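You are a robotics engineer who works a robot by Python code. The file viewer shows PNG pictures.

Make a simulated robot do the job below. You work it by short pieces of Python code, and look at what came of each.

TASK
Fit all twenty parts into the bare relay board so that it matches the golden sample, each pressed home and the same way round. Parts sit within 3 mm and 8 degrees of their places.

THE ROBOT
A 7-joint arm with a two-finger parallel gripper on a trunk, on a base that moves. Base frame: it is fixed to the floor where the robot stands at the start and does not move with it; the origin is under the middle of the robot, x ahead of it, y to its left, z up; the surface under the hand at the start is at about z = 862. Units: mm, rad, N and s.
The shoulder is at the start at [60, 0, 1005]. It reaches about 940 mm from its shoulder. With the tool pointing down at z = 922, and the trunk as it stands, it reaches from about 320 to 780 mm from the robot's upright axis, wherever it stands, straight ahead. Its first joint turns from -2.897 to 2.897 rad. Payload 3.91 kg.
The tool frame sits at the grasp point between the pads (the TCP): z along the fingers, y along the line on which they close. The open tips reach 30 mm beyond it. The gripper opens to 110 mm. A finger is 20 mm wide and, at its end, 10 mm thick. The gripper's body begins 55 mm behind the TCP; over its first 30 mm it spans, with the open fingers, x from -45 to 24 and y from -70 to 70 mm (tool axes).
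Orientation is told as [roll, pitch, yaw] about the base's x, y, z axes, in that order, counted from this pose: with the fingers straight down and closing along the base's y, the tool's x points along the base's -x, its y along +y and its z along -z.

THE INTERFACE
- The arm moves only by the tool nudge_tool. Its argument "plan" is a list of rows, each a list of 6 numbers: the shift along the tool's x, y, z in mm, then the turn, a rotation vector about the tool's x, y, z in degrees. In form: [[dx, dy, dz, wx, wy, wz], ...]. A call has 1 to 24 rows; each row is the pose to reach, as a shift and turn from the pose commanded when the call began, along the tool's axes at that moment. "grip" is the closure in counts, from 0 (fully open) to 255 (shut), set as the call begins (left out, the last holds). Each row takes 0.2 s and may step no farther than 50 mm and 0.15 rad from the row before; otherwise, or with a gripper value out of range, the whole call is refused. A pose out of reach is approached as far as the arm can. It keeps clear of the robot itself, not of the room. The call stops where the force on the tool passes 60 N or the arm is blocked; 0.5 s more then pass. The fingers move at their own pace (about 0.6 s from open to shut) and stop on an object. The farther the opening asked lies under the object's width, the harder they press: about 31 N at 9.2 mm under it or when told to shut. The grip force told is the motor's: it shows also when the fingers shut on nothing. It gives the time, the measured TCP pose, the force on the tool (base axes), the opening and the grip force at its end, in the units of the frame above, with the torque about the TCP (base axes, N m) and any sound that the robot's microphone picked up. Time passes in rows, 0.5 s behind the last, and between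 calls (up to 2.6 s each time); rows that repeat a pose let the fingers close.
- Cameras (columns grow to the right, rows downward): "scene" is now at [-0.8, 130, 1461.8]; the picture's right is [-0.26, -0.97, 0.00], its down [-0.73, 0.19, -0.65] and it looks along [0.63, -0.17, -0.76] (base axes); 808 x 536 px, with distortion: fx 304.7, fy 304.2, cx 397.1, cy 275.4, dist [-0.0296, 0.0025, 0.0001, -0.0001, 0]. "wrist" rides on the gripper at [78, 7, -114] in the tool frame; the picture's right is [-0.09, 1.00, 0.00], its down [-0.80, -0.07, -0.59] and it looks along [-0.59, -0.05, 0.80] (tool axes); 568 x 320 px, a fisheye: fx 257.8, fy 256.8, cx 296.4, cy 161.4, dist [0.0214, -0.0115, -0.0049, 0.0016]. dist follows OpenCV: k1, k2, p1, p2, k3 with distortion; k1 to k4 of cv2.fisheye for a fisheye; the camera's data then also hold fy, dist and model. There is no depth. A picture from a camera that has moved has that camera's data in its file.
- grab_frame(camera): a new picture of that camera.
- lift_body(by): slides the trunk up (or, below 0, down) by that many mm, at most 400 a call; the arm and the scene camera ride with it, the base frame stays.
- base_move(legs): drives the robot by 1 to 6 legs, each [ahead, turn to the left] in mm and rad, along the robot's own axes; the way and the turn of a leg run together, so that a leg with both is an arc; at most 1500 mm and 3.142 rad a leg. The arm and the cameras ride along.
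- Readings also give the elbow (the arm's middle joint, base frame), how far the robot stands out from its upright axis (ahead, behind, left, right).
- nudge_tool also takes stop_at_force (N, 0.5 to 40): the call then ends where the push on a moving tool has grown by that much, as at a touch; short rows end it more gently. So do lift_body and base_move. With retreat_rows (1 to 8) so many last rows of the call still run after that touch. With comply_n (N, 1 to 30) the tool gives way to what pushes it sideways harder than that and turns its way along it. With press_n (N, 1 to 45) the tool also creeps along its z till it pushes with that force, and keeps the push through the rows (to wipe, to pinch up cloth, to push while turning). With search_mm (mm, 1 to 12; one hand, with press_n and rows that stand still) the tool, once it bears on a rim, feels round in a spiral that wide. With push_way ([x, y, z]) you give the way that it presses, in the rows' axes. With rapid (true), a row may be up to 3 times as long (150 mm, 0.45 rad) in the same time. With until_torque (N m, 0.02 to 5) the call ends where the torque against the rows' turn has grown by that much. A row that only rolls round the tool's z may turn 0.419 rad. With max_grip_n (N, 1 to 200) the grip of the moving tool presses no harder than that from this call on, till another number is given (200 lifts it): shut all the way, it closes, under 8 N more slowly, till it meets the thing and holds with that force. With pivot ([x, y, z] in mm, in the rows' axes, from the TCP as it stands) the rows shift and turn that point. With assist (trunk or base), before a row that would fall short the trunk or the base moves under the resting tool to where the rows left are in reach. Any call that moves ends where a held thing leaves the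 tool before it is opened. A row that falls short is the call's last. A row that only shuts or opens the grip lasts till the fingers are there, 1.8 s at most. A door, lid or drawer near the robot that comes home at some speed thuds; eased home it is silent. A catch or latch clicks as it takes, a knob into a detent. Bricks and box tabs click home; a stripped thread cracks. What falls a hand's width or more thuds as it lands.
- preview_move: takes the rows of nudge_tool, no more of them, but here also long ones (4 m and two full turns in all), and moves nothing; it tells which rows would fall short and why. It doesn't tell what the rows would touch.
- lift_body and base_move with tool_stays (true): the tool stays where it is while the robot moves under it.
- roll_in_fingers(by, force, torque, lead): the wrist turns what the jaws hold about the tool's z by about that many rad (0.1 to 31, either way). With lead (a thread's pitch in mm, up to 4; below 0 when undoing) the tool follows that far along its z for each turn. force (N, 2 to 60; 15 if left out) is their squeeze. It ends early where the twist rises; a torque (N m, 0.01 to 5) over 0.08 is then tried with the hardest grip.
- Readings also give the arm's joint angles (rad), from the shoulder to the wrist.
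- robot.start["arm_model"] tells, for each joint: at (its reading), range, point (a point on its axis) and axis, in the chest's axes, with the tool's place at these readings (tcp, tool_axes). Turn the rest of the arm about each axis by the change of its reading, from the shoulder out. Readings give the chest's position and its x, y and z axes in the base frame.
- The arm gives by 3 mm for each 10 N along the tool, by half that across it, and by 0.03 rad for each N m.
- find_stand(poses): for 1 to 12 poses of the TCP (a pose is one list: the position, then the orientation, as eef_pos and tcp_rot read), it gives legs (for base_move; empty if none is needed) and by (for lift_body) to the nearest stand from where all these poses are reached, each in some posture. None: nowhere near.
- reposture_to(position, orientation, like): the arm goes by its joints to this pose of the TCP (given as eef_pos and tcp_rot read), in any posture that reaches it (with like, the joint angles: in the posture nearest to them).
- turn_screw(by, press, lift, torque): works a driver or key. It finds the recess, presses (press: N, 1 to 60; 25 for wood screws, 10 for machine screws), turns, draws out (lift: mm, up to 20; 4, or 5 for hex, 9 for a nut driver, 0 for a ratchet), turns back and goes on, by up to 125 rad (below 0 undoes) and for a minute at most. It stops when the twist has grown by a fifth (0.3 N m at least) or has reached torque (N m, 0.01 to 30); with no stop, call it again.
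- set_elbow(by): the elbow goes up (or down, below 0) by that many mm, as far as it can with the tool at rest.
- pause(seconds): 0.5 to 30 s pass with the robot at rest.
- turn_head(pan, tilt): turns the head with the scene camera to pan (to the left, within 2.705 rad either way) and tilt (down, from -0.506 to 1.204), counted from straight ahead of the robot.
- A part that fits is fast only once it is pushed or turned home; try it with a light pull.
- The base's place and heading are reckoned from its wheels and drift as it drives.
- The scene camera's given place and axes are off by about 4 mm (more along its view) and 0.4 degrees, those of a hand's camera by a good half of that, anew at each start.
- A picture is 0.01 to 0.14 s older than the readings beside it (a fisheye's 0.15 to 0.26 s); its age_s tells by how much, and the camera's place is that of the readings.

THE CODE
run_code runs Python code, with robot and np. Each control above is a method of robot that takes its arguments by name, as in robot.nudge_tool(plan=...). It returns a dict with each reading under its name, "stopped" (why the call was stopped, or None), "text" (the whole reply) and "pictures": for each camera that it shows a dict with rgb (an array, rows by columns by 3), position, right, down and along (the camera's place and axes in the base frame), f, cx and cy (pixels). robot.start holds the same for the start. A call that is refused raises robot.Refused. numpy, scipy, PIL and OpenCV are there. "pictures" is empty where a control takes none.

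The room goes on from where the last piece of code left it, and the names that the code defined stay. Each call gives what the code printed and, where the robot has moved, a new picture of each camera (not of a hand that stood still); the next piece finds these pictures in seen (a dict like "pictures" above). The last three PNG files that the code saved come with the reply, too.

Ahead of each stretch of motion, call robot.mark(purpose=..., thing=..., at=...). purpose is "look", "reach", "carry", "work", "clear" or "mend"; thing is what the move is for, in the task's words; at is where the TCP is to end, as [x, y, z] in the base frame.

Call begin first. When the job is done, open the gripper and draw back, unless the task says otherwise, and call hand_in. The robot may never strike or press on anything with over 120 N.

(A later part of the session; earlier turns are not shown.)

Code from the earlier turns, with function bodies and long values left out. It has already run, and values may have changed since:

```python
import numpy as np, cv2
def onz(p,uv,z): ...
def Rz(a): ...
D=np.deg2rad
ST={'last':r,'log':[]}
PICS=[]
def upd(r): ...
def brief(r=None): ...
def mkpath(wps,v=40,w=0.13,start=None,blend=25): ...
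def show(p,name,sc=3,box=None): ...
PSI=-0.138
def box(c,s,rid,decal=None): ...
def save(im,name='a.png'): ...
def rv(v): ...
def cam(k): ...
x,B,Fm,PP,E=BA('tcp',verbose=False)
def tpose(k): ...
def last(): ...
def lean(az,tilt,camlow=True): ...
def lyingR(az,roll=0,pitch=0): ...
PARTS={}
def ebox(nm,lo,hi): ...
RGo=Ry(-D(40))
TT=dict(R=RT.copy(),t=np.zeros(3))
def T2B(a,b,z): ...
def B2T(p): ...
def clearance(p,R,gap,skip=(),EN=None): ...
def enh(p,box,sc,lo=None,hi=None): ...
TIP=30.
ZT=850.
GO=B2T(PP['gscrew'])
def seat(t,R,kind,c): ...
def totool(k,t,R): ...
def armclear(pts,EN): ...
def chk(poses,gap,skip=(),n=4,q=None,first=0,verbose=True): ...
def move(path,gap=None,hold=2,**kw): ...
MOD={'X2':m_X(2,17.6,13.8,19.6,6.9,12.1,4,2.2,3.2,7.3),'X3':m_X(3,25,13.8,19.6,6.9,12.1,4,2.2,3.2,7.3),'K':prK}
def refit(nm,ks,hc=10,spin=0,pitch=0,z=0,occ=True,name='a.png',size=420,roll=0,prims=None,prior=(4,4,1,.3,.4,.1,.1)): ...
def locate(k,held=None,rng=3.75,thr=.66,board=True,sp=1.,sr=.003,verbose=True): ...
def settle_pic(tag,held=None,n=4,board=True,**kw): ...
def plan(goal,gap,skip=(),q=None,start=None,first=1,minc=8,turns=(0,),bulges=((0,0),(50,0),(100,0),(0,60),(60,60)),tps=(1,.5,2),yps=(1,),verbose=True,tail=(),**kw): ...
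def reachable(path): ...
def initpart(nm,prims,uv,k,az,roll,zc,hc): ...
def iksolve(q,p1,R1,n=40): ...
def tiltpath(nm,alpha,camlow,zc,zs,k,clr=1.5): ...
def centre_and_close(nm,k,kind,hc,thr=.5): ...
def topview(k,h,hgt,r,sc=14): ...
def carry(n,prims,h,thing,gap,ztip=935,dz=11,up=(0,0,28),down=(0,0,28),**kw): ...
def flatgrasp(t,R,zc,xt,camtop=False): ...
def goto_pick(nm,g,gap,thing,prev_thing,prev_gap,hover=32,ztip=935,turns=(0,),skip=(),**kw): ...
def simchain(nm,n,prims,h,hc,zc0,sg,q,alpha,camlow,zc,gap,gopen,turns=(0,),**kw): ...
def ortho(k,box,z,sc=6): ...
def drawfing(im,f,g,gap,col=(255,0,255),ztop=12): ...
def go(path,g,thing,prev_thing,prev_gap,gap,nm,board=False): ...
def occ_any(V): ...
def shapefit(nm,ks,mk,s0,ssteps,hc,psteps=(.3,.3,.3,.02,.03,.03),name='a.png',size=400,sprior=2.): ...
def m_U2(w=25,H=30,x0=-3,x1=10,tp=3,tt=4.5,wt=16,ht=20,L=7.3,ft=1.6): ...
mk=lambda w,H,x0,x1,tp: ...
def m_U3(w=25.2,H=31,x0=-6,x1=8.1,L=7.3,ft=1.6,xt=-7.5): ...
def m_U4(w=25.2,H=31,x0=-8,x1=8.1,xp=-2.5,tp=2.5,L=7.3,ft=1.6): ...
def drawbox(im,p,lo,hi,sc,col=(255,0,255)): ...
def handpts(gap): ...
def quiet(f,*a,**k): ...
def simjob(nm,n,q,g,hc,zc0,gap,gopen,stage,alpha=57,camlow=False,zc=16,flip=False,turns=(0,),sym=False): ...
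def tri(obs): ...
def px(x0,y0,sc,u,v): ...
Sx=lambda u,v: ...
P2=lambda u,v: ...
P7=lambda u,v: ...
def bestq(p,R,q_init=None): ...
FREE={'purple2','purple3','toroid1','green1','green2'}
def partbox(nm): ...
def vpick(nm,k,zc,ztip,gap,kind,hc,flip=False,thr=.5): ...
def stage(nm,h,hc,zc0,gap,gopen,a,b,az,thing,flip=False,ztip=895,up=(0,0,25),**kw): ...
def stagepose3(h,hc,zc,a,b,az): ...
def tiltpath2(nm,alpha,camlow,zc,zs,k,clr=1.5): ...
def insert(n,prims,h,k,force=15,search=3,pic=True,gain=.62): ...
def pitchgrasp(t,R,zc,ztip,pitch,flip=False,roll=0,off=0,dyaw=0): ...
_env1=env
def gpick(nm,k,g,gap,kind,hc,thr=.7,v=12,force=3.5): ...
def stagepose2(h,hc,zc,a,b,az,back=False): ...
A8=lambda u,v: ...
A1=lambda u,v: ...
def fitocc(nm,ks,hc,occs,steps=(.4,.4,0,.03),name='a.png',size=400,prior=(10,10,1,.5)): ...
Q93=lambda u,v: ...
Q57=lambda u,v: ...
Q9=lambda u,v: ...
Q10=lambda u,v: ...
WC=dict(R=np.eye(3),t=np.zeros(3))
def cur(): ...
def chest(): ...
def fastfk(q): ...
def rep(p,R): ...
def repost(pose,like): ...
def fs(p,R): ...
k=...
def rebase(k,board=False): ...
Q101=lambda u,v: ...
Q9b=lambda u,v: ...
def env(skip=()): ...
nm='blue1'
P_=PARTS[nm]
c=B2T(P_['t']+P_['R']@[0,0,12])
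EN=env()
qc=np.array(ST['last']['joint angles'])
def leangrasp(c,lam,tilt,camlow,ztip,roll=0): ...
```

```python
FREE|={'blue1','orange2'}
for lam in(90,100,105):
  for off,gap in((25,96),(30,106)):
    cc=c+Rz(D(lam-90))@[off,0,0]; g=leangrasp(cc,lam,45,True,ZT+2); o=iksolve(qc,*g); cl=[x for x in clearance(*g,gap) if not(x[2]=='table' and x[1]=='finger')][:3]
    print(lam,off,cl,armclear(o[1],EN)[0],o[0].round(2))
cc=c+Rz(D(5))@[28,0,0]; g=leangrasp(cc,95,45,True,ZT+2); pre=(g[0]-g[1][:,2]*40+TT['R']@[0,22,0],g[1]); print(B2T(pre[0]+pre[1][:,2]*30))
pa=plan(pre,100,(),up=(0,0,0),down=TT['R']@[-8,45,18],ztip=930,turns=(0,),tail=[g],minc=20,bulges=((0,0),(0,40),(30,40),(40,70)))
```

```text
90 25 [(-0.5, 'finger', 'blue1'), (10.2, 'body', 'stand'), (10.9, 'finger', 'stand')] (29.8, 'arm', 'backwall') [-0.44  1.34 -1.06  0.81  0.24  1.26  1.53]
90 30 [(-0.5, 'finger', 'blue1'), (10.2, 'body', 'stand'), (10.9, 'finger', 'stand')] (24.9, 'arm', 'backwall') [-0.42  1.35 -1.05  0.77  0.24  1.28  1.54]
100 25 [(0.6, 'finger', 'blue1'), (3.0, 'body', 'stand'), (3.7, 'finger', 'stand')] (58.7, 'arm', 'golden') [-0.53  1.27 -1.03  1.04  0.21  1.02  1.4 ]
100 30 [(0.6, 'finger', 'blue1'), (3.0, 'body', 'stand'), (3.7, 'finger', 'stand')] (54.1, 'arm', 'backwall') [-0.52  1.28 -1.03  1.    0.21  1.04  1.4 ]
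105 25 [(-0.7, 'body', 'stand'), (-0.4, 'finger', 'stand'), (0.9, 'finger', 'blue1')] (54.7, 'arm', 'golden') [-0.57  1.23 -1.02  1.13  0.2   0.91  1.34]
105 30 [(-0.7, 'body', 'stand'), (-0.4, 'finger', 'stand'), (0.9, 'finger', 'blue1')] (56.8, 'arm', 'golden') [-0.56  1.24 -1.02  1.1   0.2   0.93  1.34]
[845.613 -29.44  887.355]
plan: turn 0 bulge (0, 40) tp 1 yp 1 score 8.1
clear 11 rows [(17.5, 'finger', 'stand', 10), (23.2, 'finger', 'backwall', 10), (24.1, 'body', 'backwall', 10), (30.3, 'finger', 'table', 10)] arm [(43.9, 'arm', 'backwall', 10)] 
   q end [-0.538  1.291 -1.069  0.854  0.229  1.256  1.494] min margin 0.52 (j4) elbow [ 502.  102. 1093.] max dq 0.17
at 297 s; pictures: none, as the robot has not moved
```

```python
if plan.c>10 and chk.mar>.03 and reachable(pa):
    robot.mark(purpose='reach',thing='blue relay behind the golden sample',at=list(g[0]))
    move(pa,gap=96); k=settle_pic('blue1 pre',board=False,n=8); show(PICS[k],'a.png',sc=3)
```

```text
t 300.1 pos [831.5, -126.1, 906.5] rot [0.001, -0.784, -1.627] F [-0.3, -0.32, -0.26] T [-0.03, 0.0, 0.04] gap 96.3 gf 0.1 stop None
   q [-0.538, 1.281, -1.038, 0.864, 0.195, 1.25, 1.513] elbow [502.7, 101.8, 1096.4]
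   >> joints allow a turn about the tool's z of: [1.745, -4.887]
pic 104 wrist blue1 pre
too few features
at 300 s; pictures: scene, wrist, a.png
```

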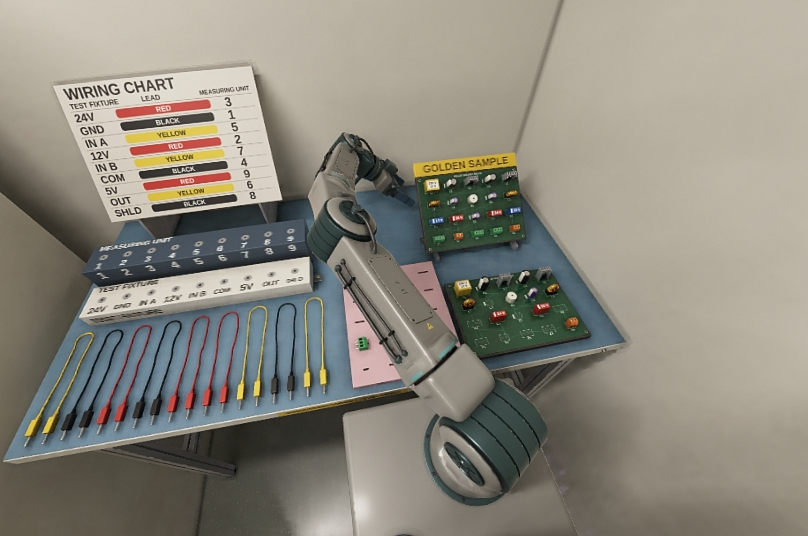

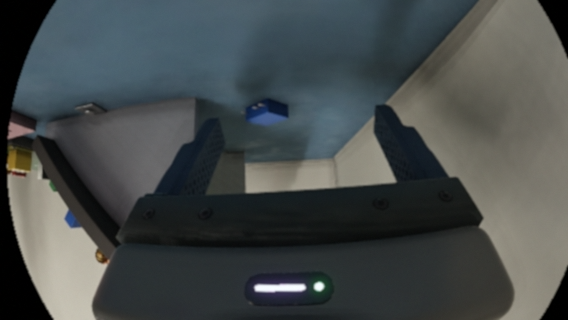

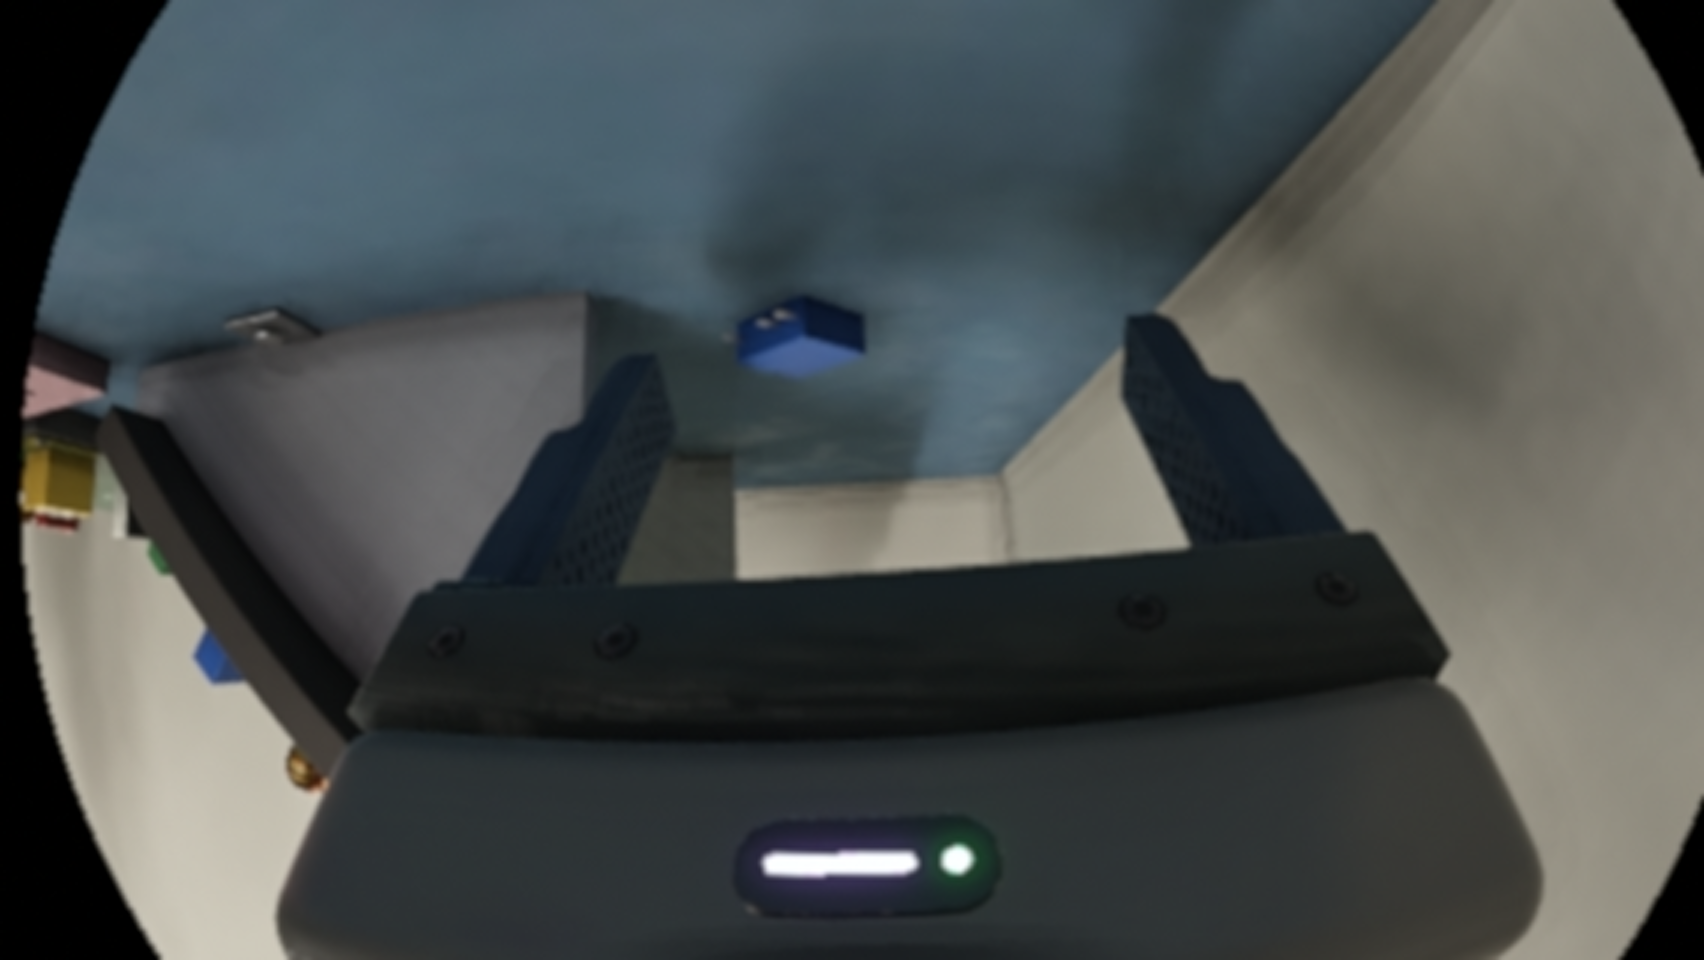

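```python
save(enh(PICS[k],(170,80,400,200),7),'b.png')
fitocc('blue1',[k,57,93,103],12,[box([685,-56,915],[162,14,130],35)],name='a.png')
print('stand foot',B2T(onz(cam(k),np.array([586,294])/3-.33,850)),'right stand',B2T(onz(cam(k),np.array([734,456])/3-.33,850)),'wall',B2T(onz(cam(k),np.array([1300,150])/3-.33,850)),B2T(onz(cam(k),np.array([1003,473])/3-.33,850)))
```

```text
blue1 [-0.7 -3.9  0. ] c [820.  -86.  856.3] az -47.0 cost 20
stand foot [765.909 -56.283 850.   ] right stand [ 766.407 -281.364  850.   ] wall [929.114   4.164 850.   ] [ 930.421 -391.033  850.   ]
at 300 s; pictures: b.png, a.png
```

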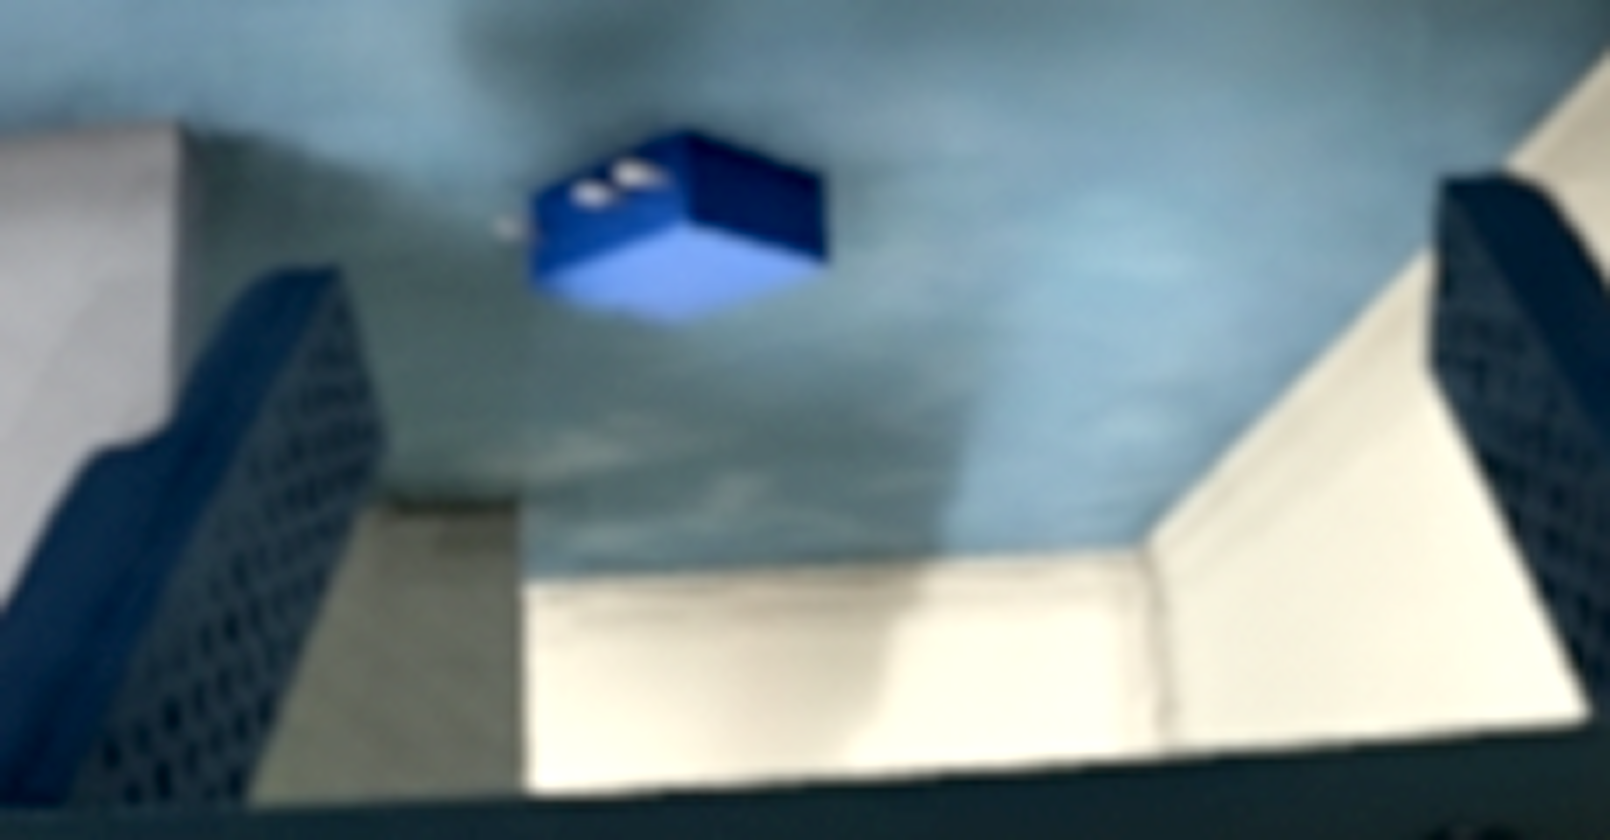

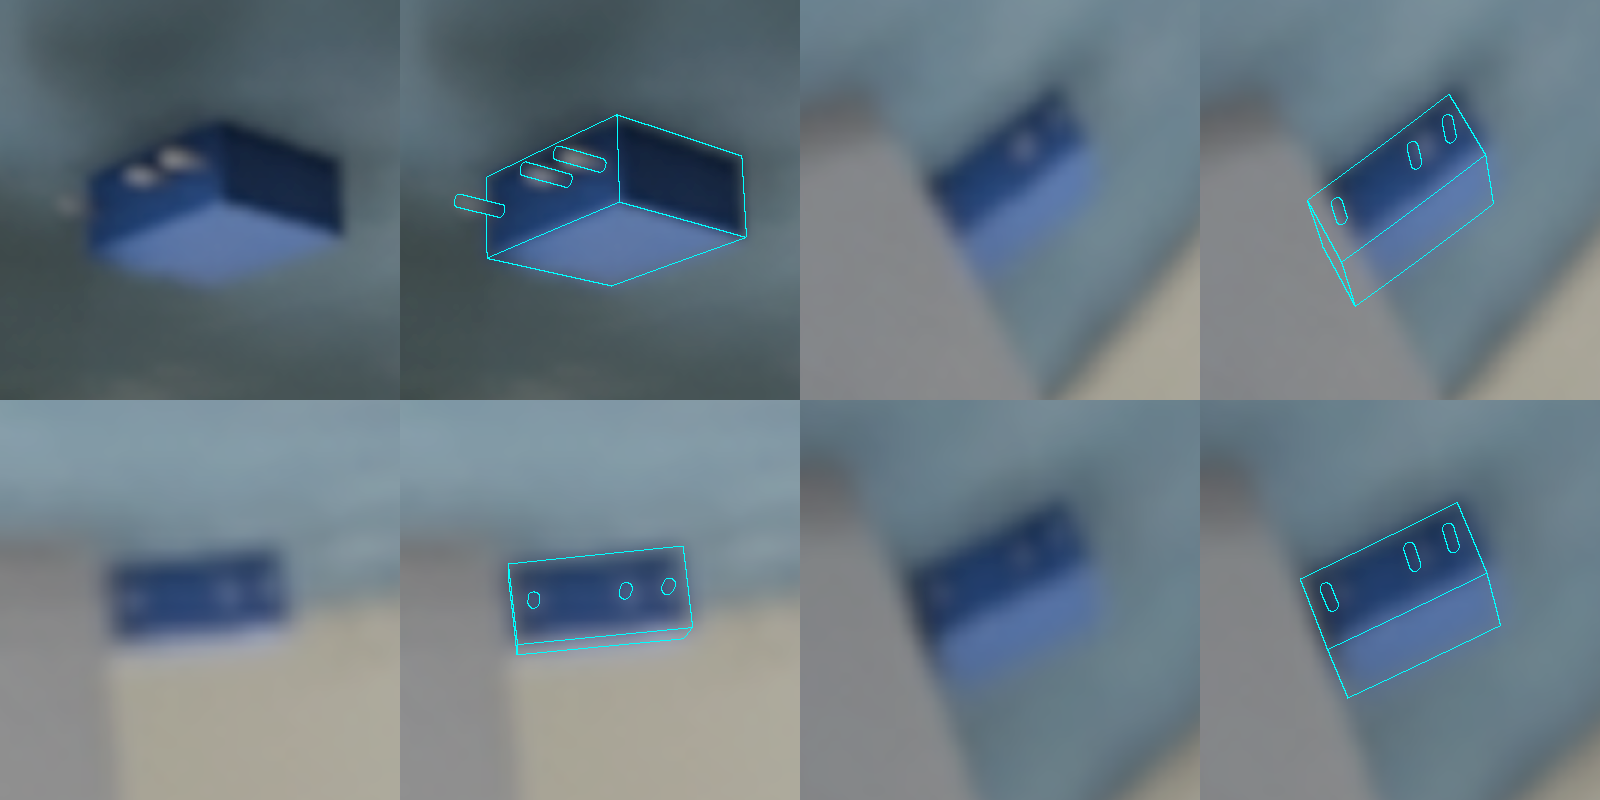

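```python
def tipgrasp(corner,lam,tilt,camlow):
    """pose whose lowest tip edge has its middle at corner (table frame)"""
    Rg=lean(D(lam),D(tilt),camlow); return T2B(*corner)-Rg@[10 if camlow else -10,0,TIP],Rg
c=B2T(P_['t']+P_['R']@[0,0,12]); corner=c+Rz(D(5))@[23.5,6.5,0]; corner[2]=ZT+2
g=tipgrasp(corner,95,45,True); print(clearance(*g,96.3,('blue1',))[:5])
path=mkpath([(g[0]+[0,0,12]-g[1][:,2]*6,g[1]),g],v=14); c_=chk(path,96.3,('blue1',))
if reachable(path):
    r=move(path,stop_at_force=4); k=settle_pic('blue1 open',board=False,n=8); refit('blue1',[k],hc=12,name='b.png'); show(PICS[k],'a.png',sc=3)
    t,R=totool(k,P_['t'],P_['R']); print('centre',t+R@[0,0,12],'pin tip',t+R@[0,11,-7.3],'corner',t+R@[0,14.4,0])
```

```text
[(2.0, 'finger', 'table'), (4.6, 'body', 'stand'), (5.3, 'finger', 'stand'), (24.4, 'body', 'golden'), (27.2, 'finger', 'backwall')]
clear 6 rows [(2.0, 'finger', 'table', 5), (4.6, 'body', 'stand', 4), (5.3, 'finger', 'stand', 4), (15.6, 'body', 'golden', 3)] arm [(45.8, 'arm', 'backwall', 0)] 
   q end [-0.488  1.292 -1.028  0.949  0.202  1.121  1.47 ] min margin 0.77 (j2) elbow [ 508.   85. 1091.] max dq 0.03
t 303.6 pos [826.6, -179.9, 881.7] rot [0.003, -0.784, -1.627] F [-0.03, -0.05, 0.22] T [-0.03, -0.01, 0.03] gap 96.3 gf 0.0 stop None
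   q [-0.487, 1.306, -1.054, 0.932, 0.234, 1.134, 1.459] elbow [508.4, 84.7, 1084.8]
   >> joints allow a turn about the tool's z of: [1.745, -4.887]
pic 105 wrist blue1 open
too few features
blue1 moved [1.263 0.426 0.   ] az -0.3 spin 0.0 pitch 0.0 roll 0.0 sd [0.3 0.  0.  0. ] cost 18 | c [821.2 -85.4 856.3] az -47.2 y axis up 0.0 back up
centre [  3.249 -25.217  32.556] pin tip [  9.244 -45.737  26.516] corner [  3.687 -43.95   32.063]
at 304 s; pictures: scene, wrist, b.png, a.png
```

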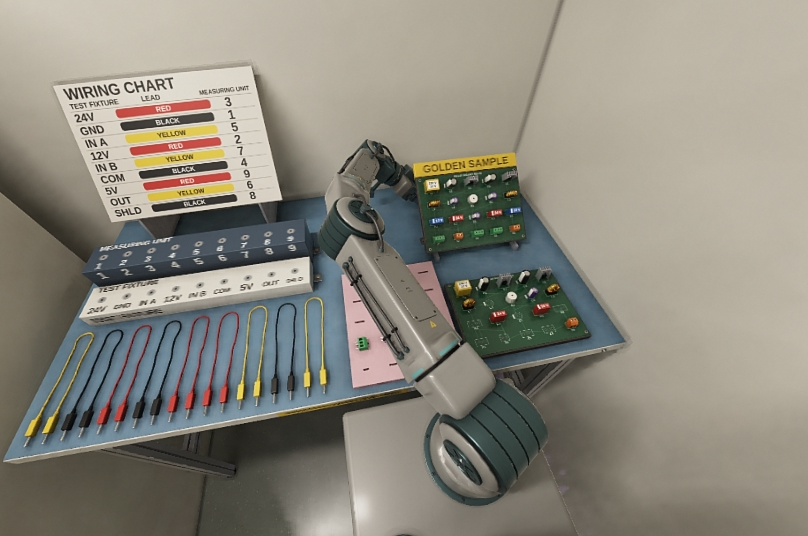

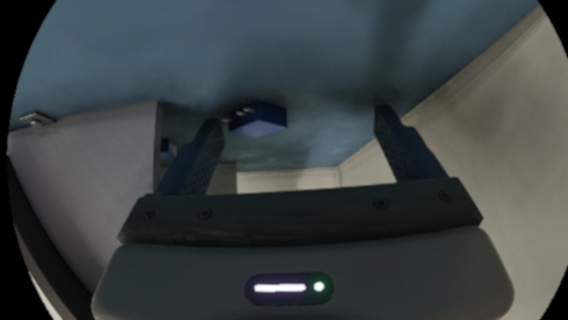

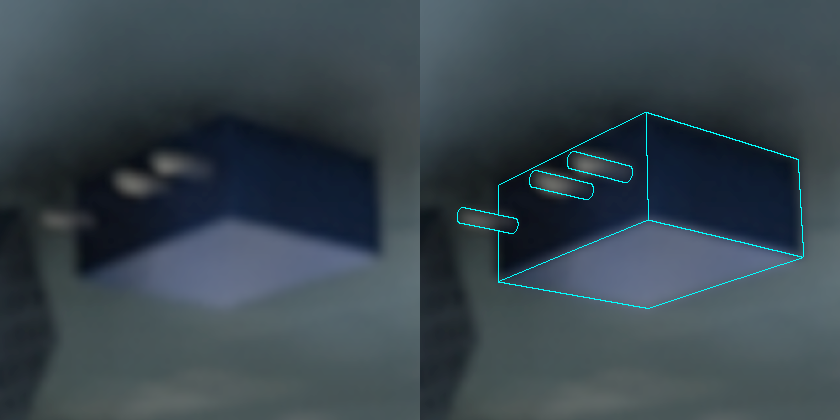

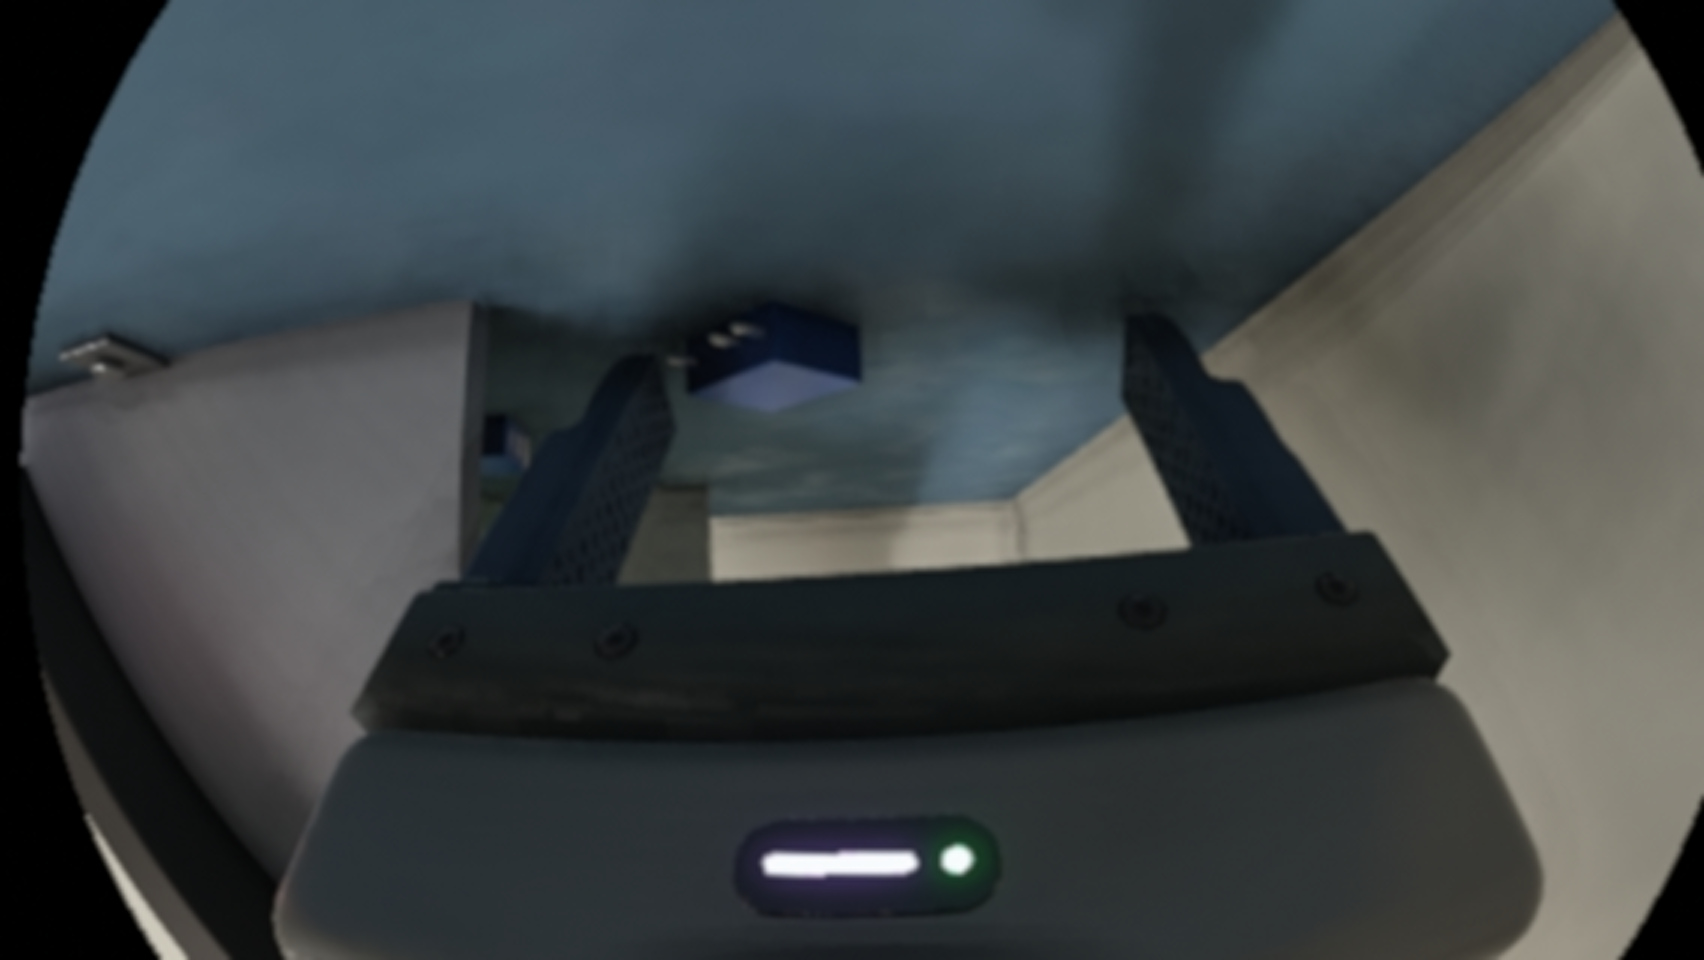

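```python
print(B2T(onz(cam(k),np.array([168,146.]),856.3)),B2T(cam(k)['position']))
r=upd(robot.nudge_tool(plan=[[0]*6]*3,grip=255,max_grip_n=7)); brief(r)
k=settle_pic('blue1 closed',board=False,n=12); show(PICS[k],'a.png',sc=3); save(enh(PICS[k],(140,90,340,200),8),'b.png')
```

```text
[ 734.105 -136.213  856.3  ] [839.493  70.636 908.732]
t 308.9 pos [826.5, -179.7, 881.7] rot [-0.003, -0.787, -1.627] F [-0.17, 0.07, 0.17] T [-0.03, -0.01, 0.0] gap 28.7 gf 4.2 stop None
   q [-0.487, 1.307, -1.054, 0.929, 0.23, 1.14, 1.461] elbow [509.0, 83.0, 1085.3]
   >> joints allow a turn about the tool's z of: [1.745, -4.887]
pic 106 wrist blue1 closed
too few features
at 309 s; pictures: scene, wrist, a.png, b.png
```

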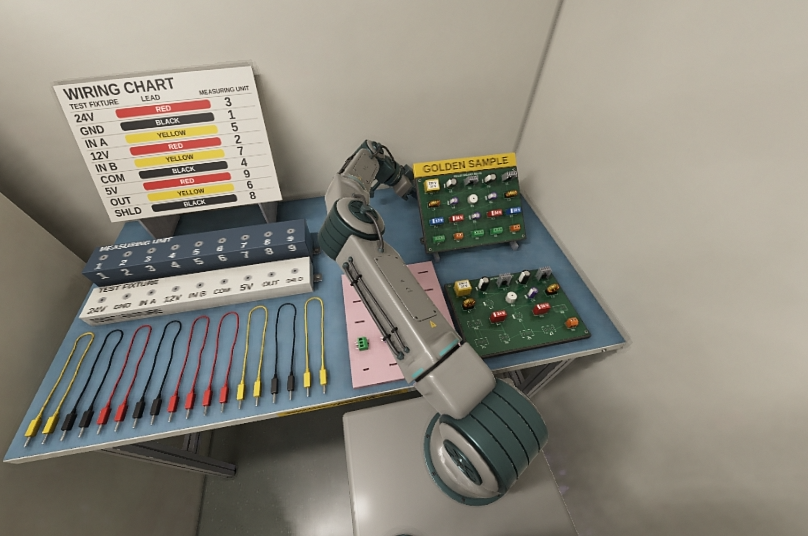

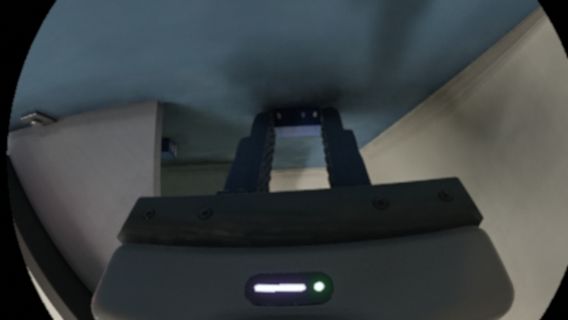

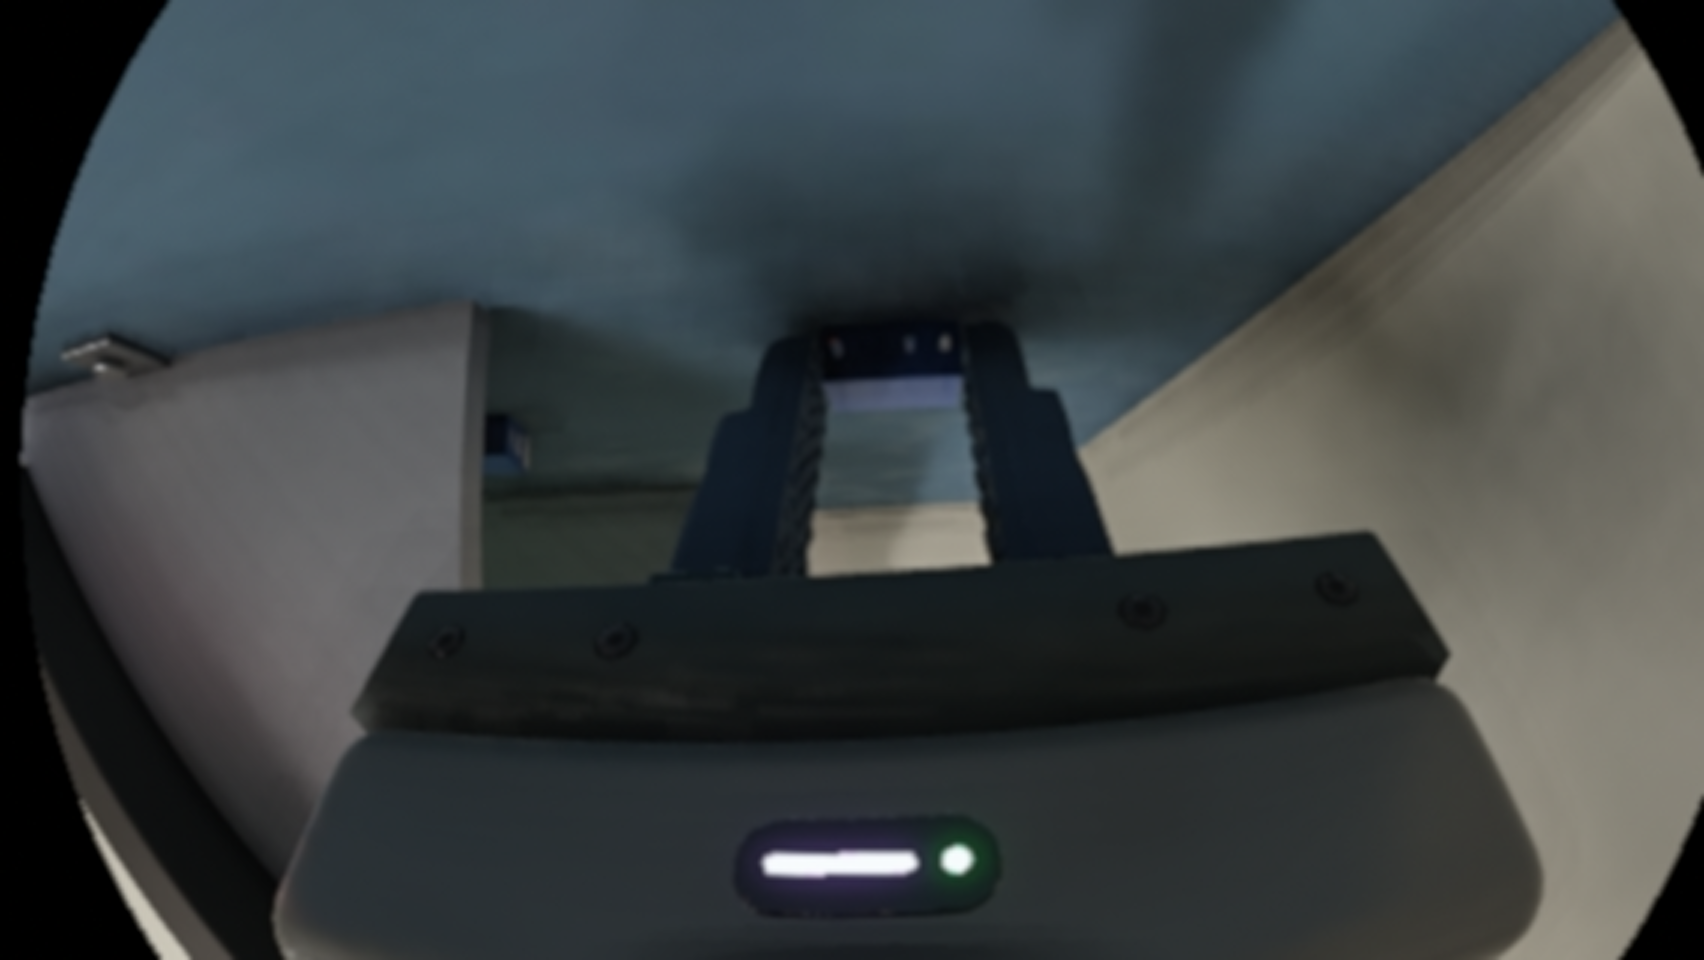

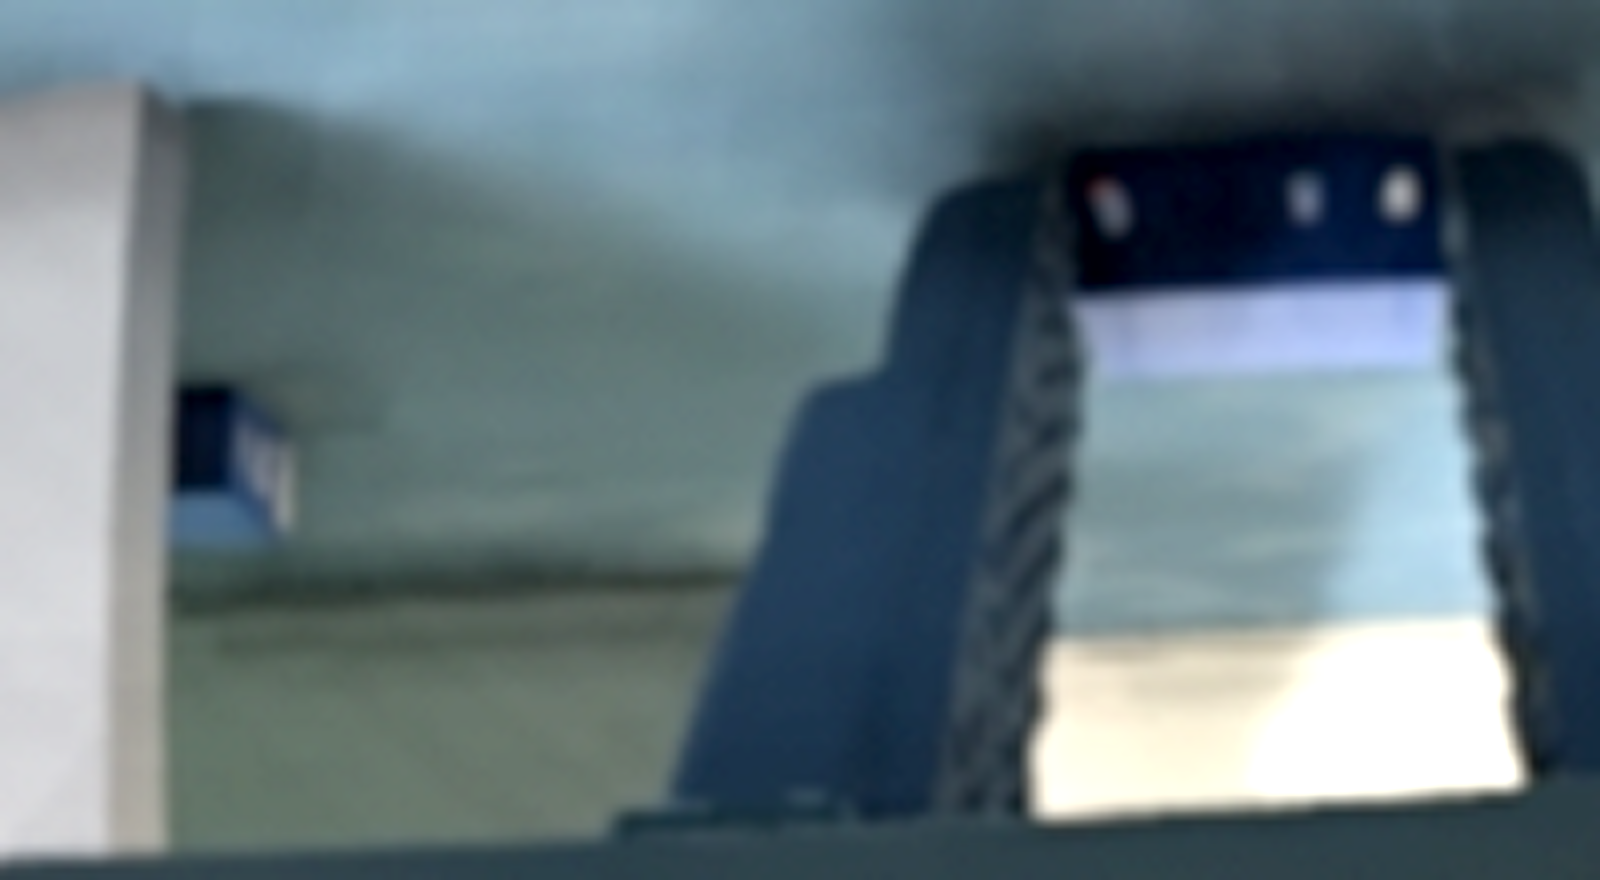

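```python
nm='blue1'; P_=PARTS[nm]; prims=P_['prims']
tt,Rt=tpose(k); Rp=lyingR(D(-85)+PSI,np.pi); cw=tt+Rt@[3,0,32.5]; cw[2]=856.3; P_.update(t=cw-Rp@[0,0,12],R=Rp)
refit(nm,[k],hc=12,name=None,prior=(6,6,1,.1,.1,.1,.1)); i1=refit(nm,[k],hc=12,name=None,prior=(6,6,1,.1,.1,.1,.1))
h=seat(*totool(k,P_['t'],P_['R']),'box',(0,0,12)); print(h,h[0]+h[1]@[0,0,12])
initpart('blue2',MOD['K'],(163,147),k,-5,np.pi,856.3,12)
fitocc('blue2',[k,105],12,[box([685,-59,915],[162.5,6.5,130],35)],name='b.png'); save(i1,'a.png')
```

```text
blue1 moved [ -1.224 -11.853   0.   ] az -3.2 spin 0.0 pitch 0.0 roll 0.0 sd [0.3 0.  0.  0. ] cost 14 | c [846.5 -95.2 856.3] az -88.2 y axis up 0.0 back up
blue1 moved [ 0.104 -0.018  0.   ] az 0.3 spin 0.0 pitch 0.0 roll 0.0 sd [0.4 0.  0.  0. ] cost 16 | c [846.6 -95.2 856.3] az -87.9 y axis up 0.0 back up
(array([ 3.295, -0.   , 32.673]), array([[-0.708, -0.   , -0.706],
       [ 0.   , -1.   ,  0.   ],
       [-0.706,  0.   ,  0.708]])) [-5.176  0.    41.173]
blue2 [-2.  -1.4  0. ] c [ 724.  -142.3  856.3] az -6.7 cost 10
at 309 s; pictures: b.png, a.png
```

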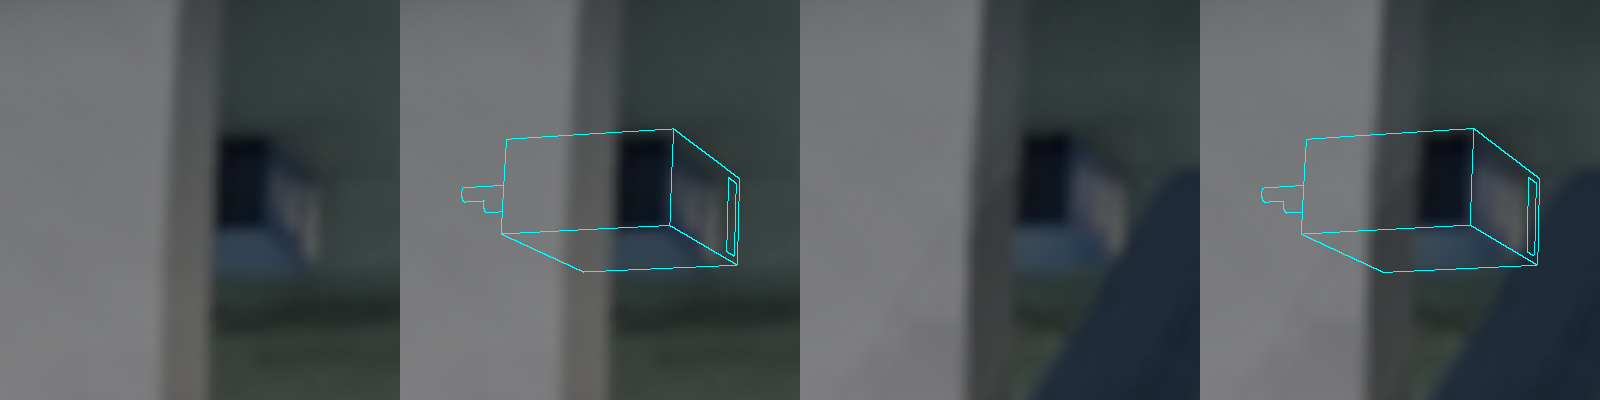

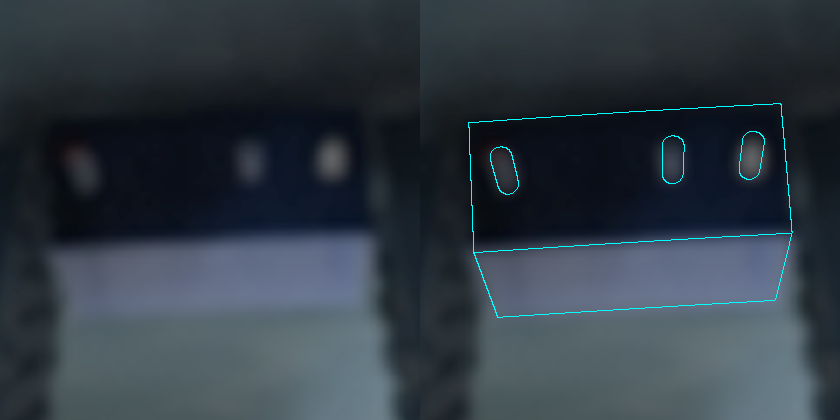

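```python
p,Rc=cur(); d=TT['R']@np.array([.087,-.996,0])*13; g=(p+d,Rc); print(clearance(*g,36,('blue1',))[:4])
robot.mark(purpose='reach',thing='blue relay (deeper grip)',at=list(g[0]))
r=move([(p,Rc),(p+d*.35,Rc),(p+d*.8,Rc),g],gap=36,hold=1,max_grip_n=200)
k=settle_pic('blue1 open2',board=False,n=8); refit(nm,[k],hc=12,name='a.png',prior=(6,6,1,.1,.1,.1,.1))
t,R=totool(k,P_['t'],P_['R']); print(t,t+R@[0,0,12])
```

```text
[(3.4, 'finger', 'table'), (15.9, 'body', 'stand'), (25.6, 'body', 'golden'), (32.2, 'body', 'backwall')]
t 310.4 pos [825.6, -195.2, 880.1] rot [-0.003, -0.787, -1.627] F [0.2, -0.2, -0.3] T [-0.02, 0.02, 0.0] gap 35.6 gf 0.1 stop None
   q [-0.464, 1.307, -1.051, 0.925, 0.23, 1.126, 1.447] elbow [510.3, 75.8, 1085.0]
   >> joints allow a turn about the tool's z of: [1.745, -4.887]
pic 107 wrist blue1 open2
too few features
blue1 moved [0.016 0.744 0.   ] az 2.0 spin 0.0 pitch 0.0 roll 0.0 sd [0.6 0.  0.  0. ] cost 27 | c [846.5 -94.5 856.3] az -85.9 y axis up 0.0 back up
[13.648 -0.367 20.022] [ 5.177 -0.498 28.52 ]
at 310 s; pictures: scene, wrist, a.png
```

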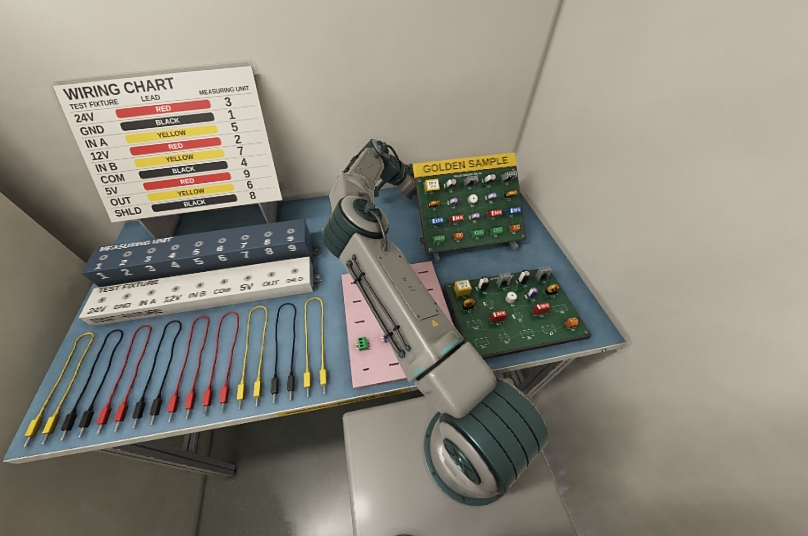

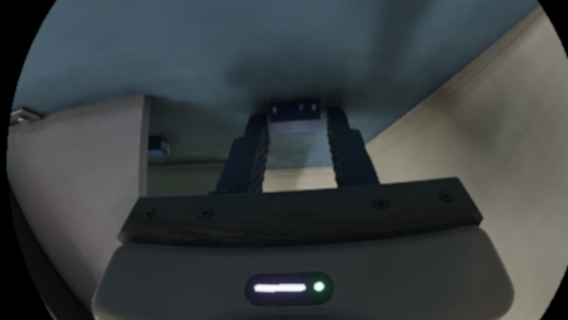

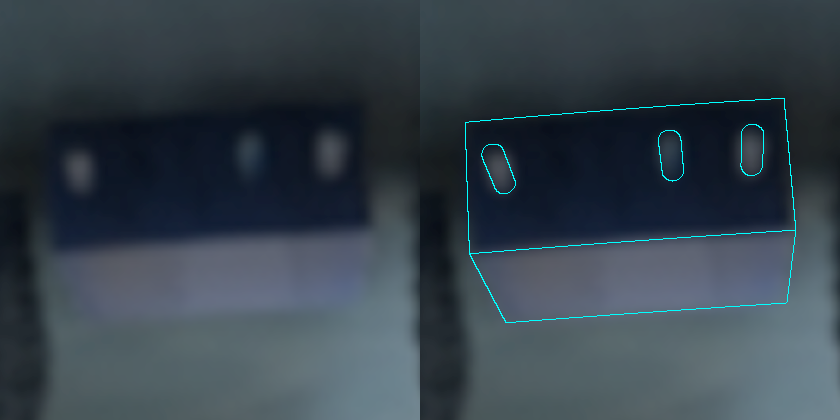

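```python
h=centre_and_close(nm,k,'box',12,thr=1.); FREE.add('blue2')
fitocc('blue2',[k,106,last()],12,[box([685,-59,915],[162.5,6.5,130],35)],name='b.png')
if 26<ST['last']['finger_gap']<29.5:
    k=stage(nm,h,12,6.3,28,36,438,166,-90,'blue relay',flip=True,up=TT['R']@[-4,75,40],ztip=905,minc=6,bulges=((0,0),(30,40),(60,60)))
```

```text
off centre -0.50
  closed: gap 27.8 F [0.18, -0.08, -0.25]
pic 108 wrist blue1 closed
blue2 [ 1.3 -0.3  0. ] c [ 725.3 -142.4  856.3] az -2.2 cost 15
plan: turn 0 bulge (0, 0) tp 2 yp 1 score 5.1
clear 14 rows [(4.8, 'finger', 'foam', 13), (12.8, 'cam', 'unit', 7), (16.3, 'finger', 'green1', 13), (17.2, 'finger', 'table', 13)] arm [(44.1, 'arm', 'backwall', 1)] 
   q end [-1.743  0.981 -1.237  2.089  0.258  1.121  1.898] min margin 0.48 (j4) elbow [ 172.  310. 1206.] max dq 0.20
  open clearance [(11.4, 'finger', 'green1'), (30.8, 'finger', 'purple2')]
  down to [457.6, 118.5, 893.1] planned [458.9 120.6 892.4] [0.1, 1.3, 0.3] stopped in row 3: 
pic 109 wrist blue1 laid
pnp 109 8 [-1.048 -0.06   0.355] [ 0.064 -1.306 -0.126] rms 0.20 | slots 8 
  centre height over foam 7.2
blue1 moved [-0.165  0.     0.   ] az -1.4 spin 0.0 pitch 0.0 roll 0.0 sd [0.3 0.  0.  0. ] cost 54 | c [436.  164.3 868.6] az -91.1 y axis up -0.1 back up
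at 316 s; pictures: scene, wrist, b.png, a.png
```

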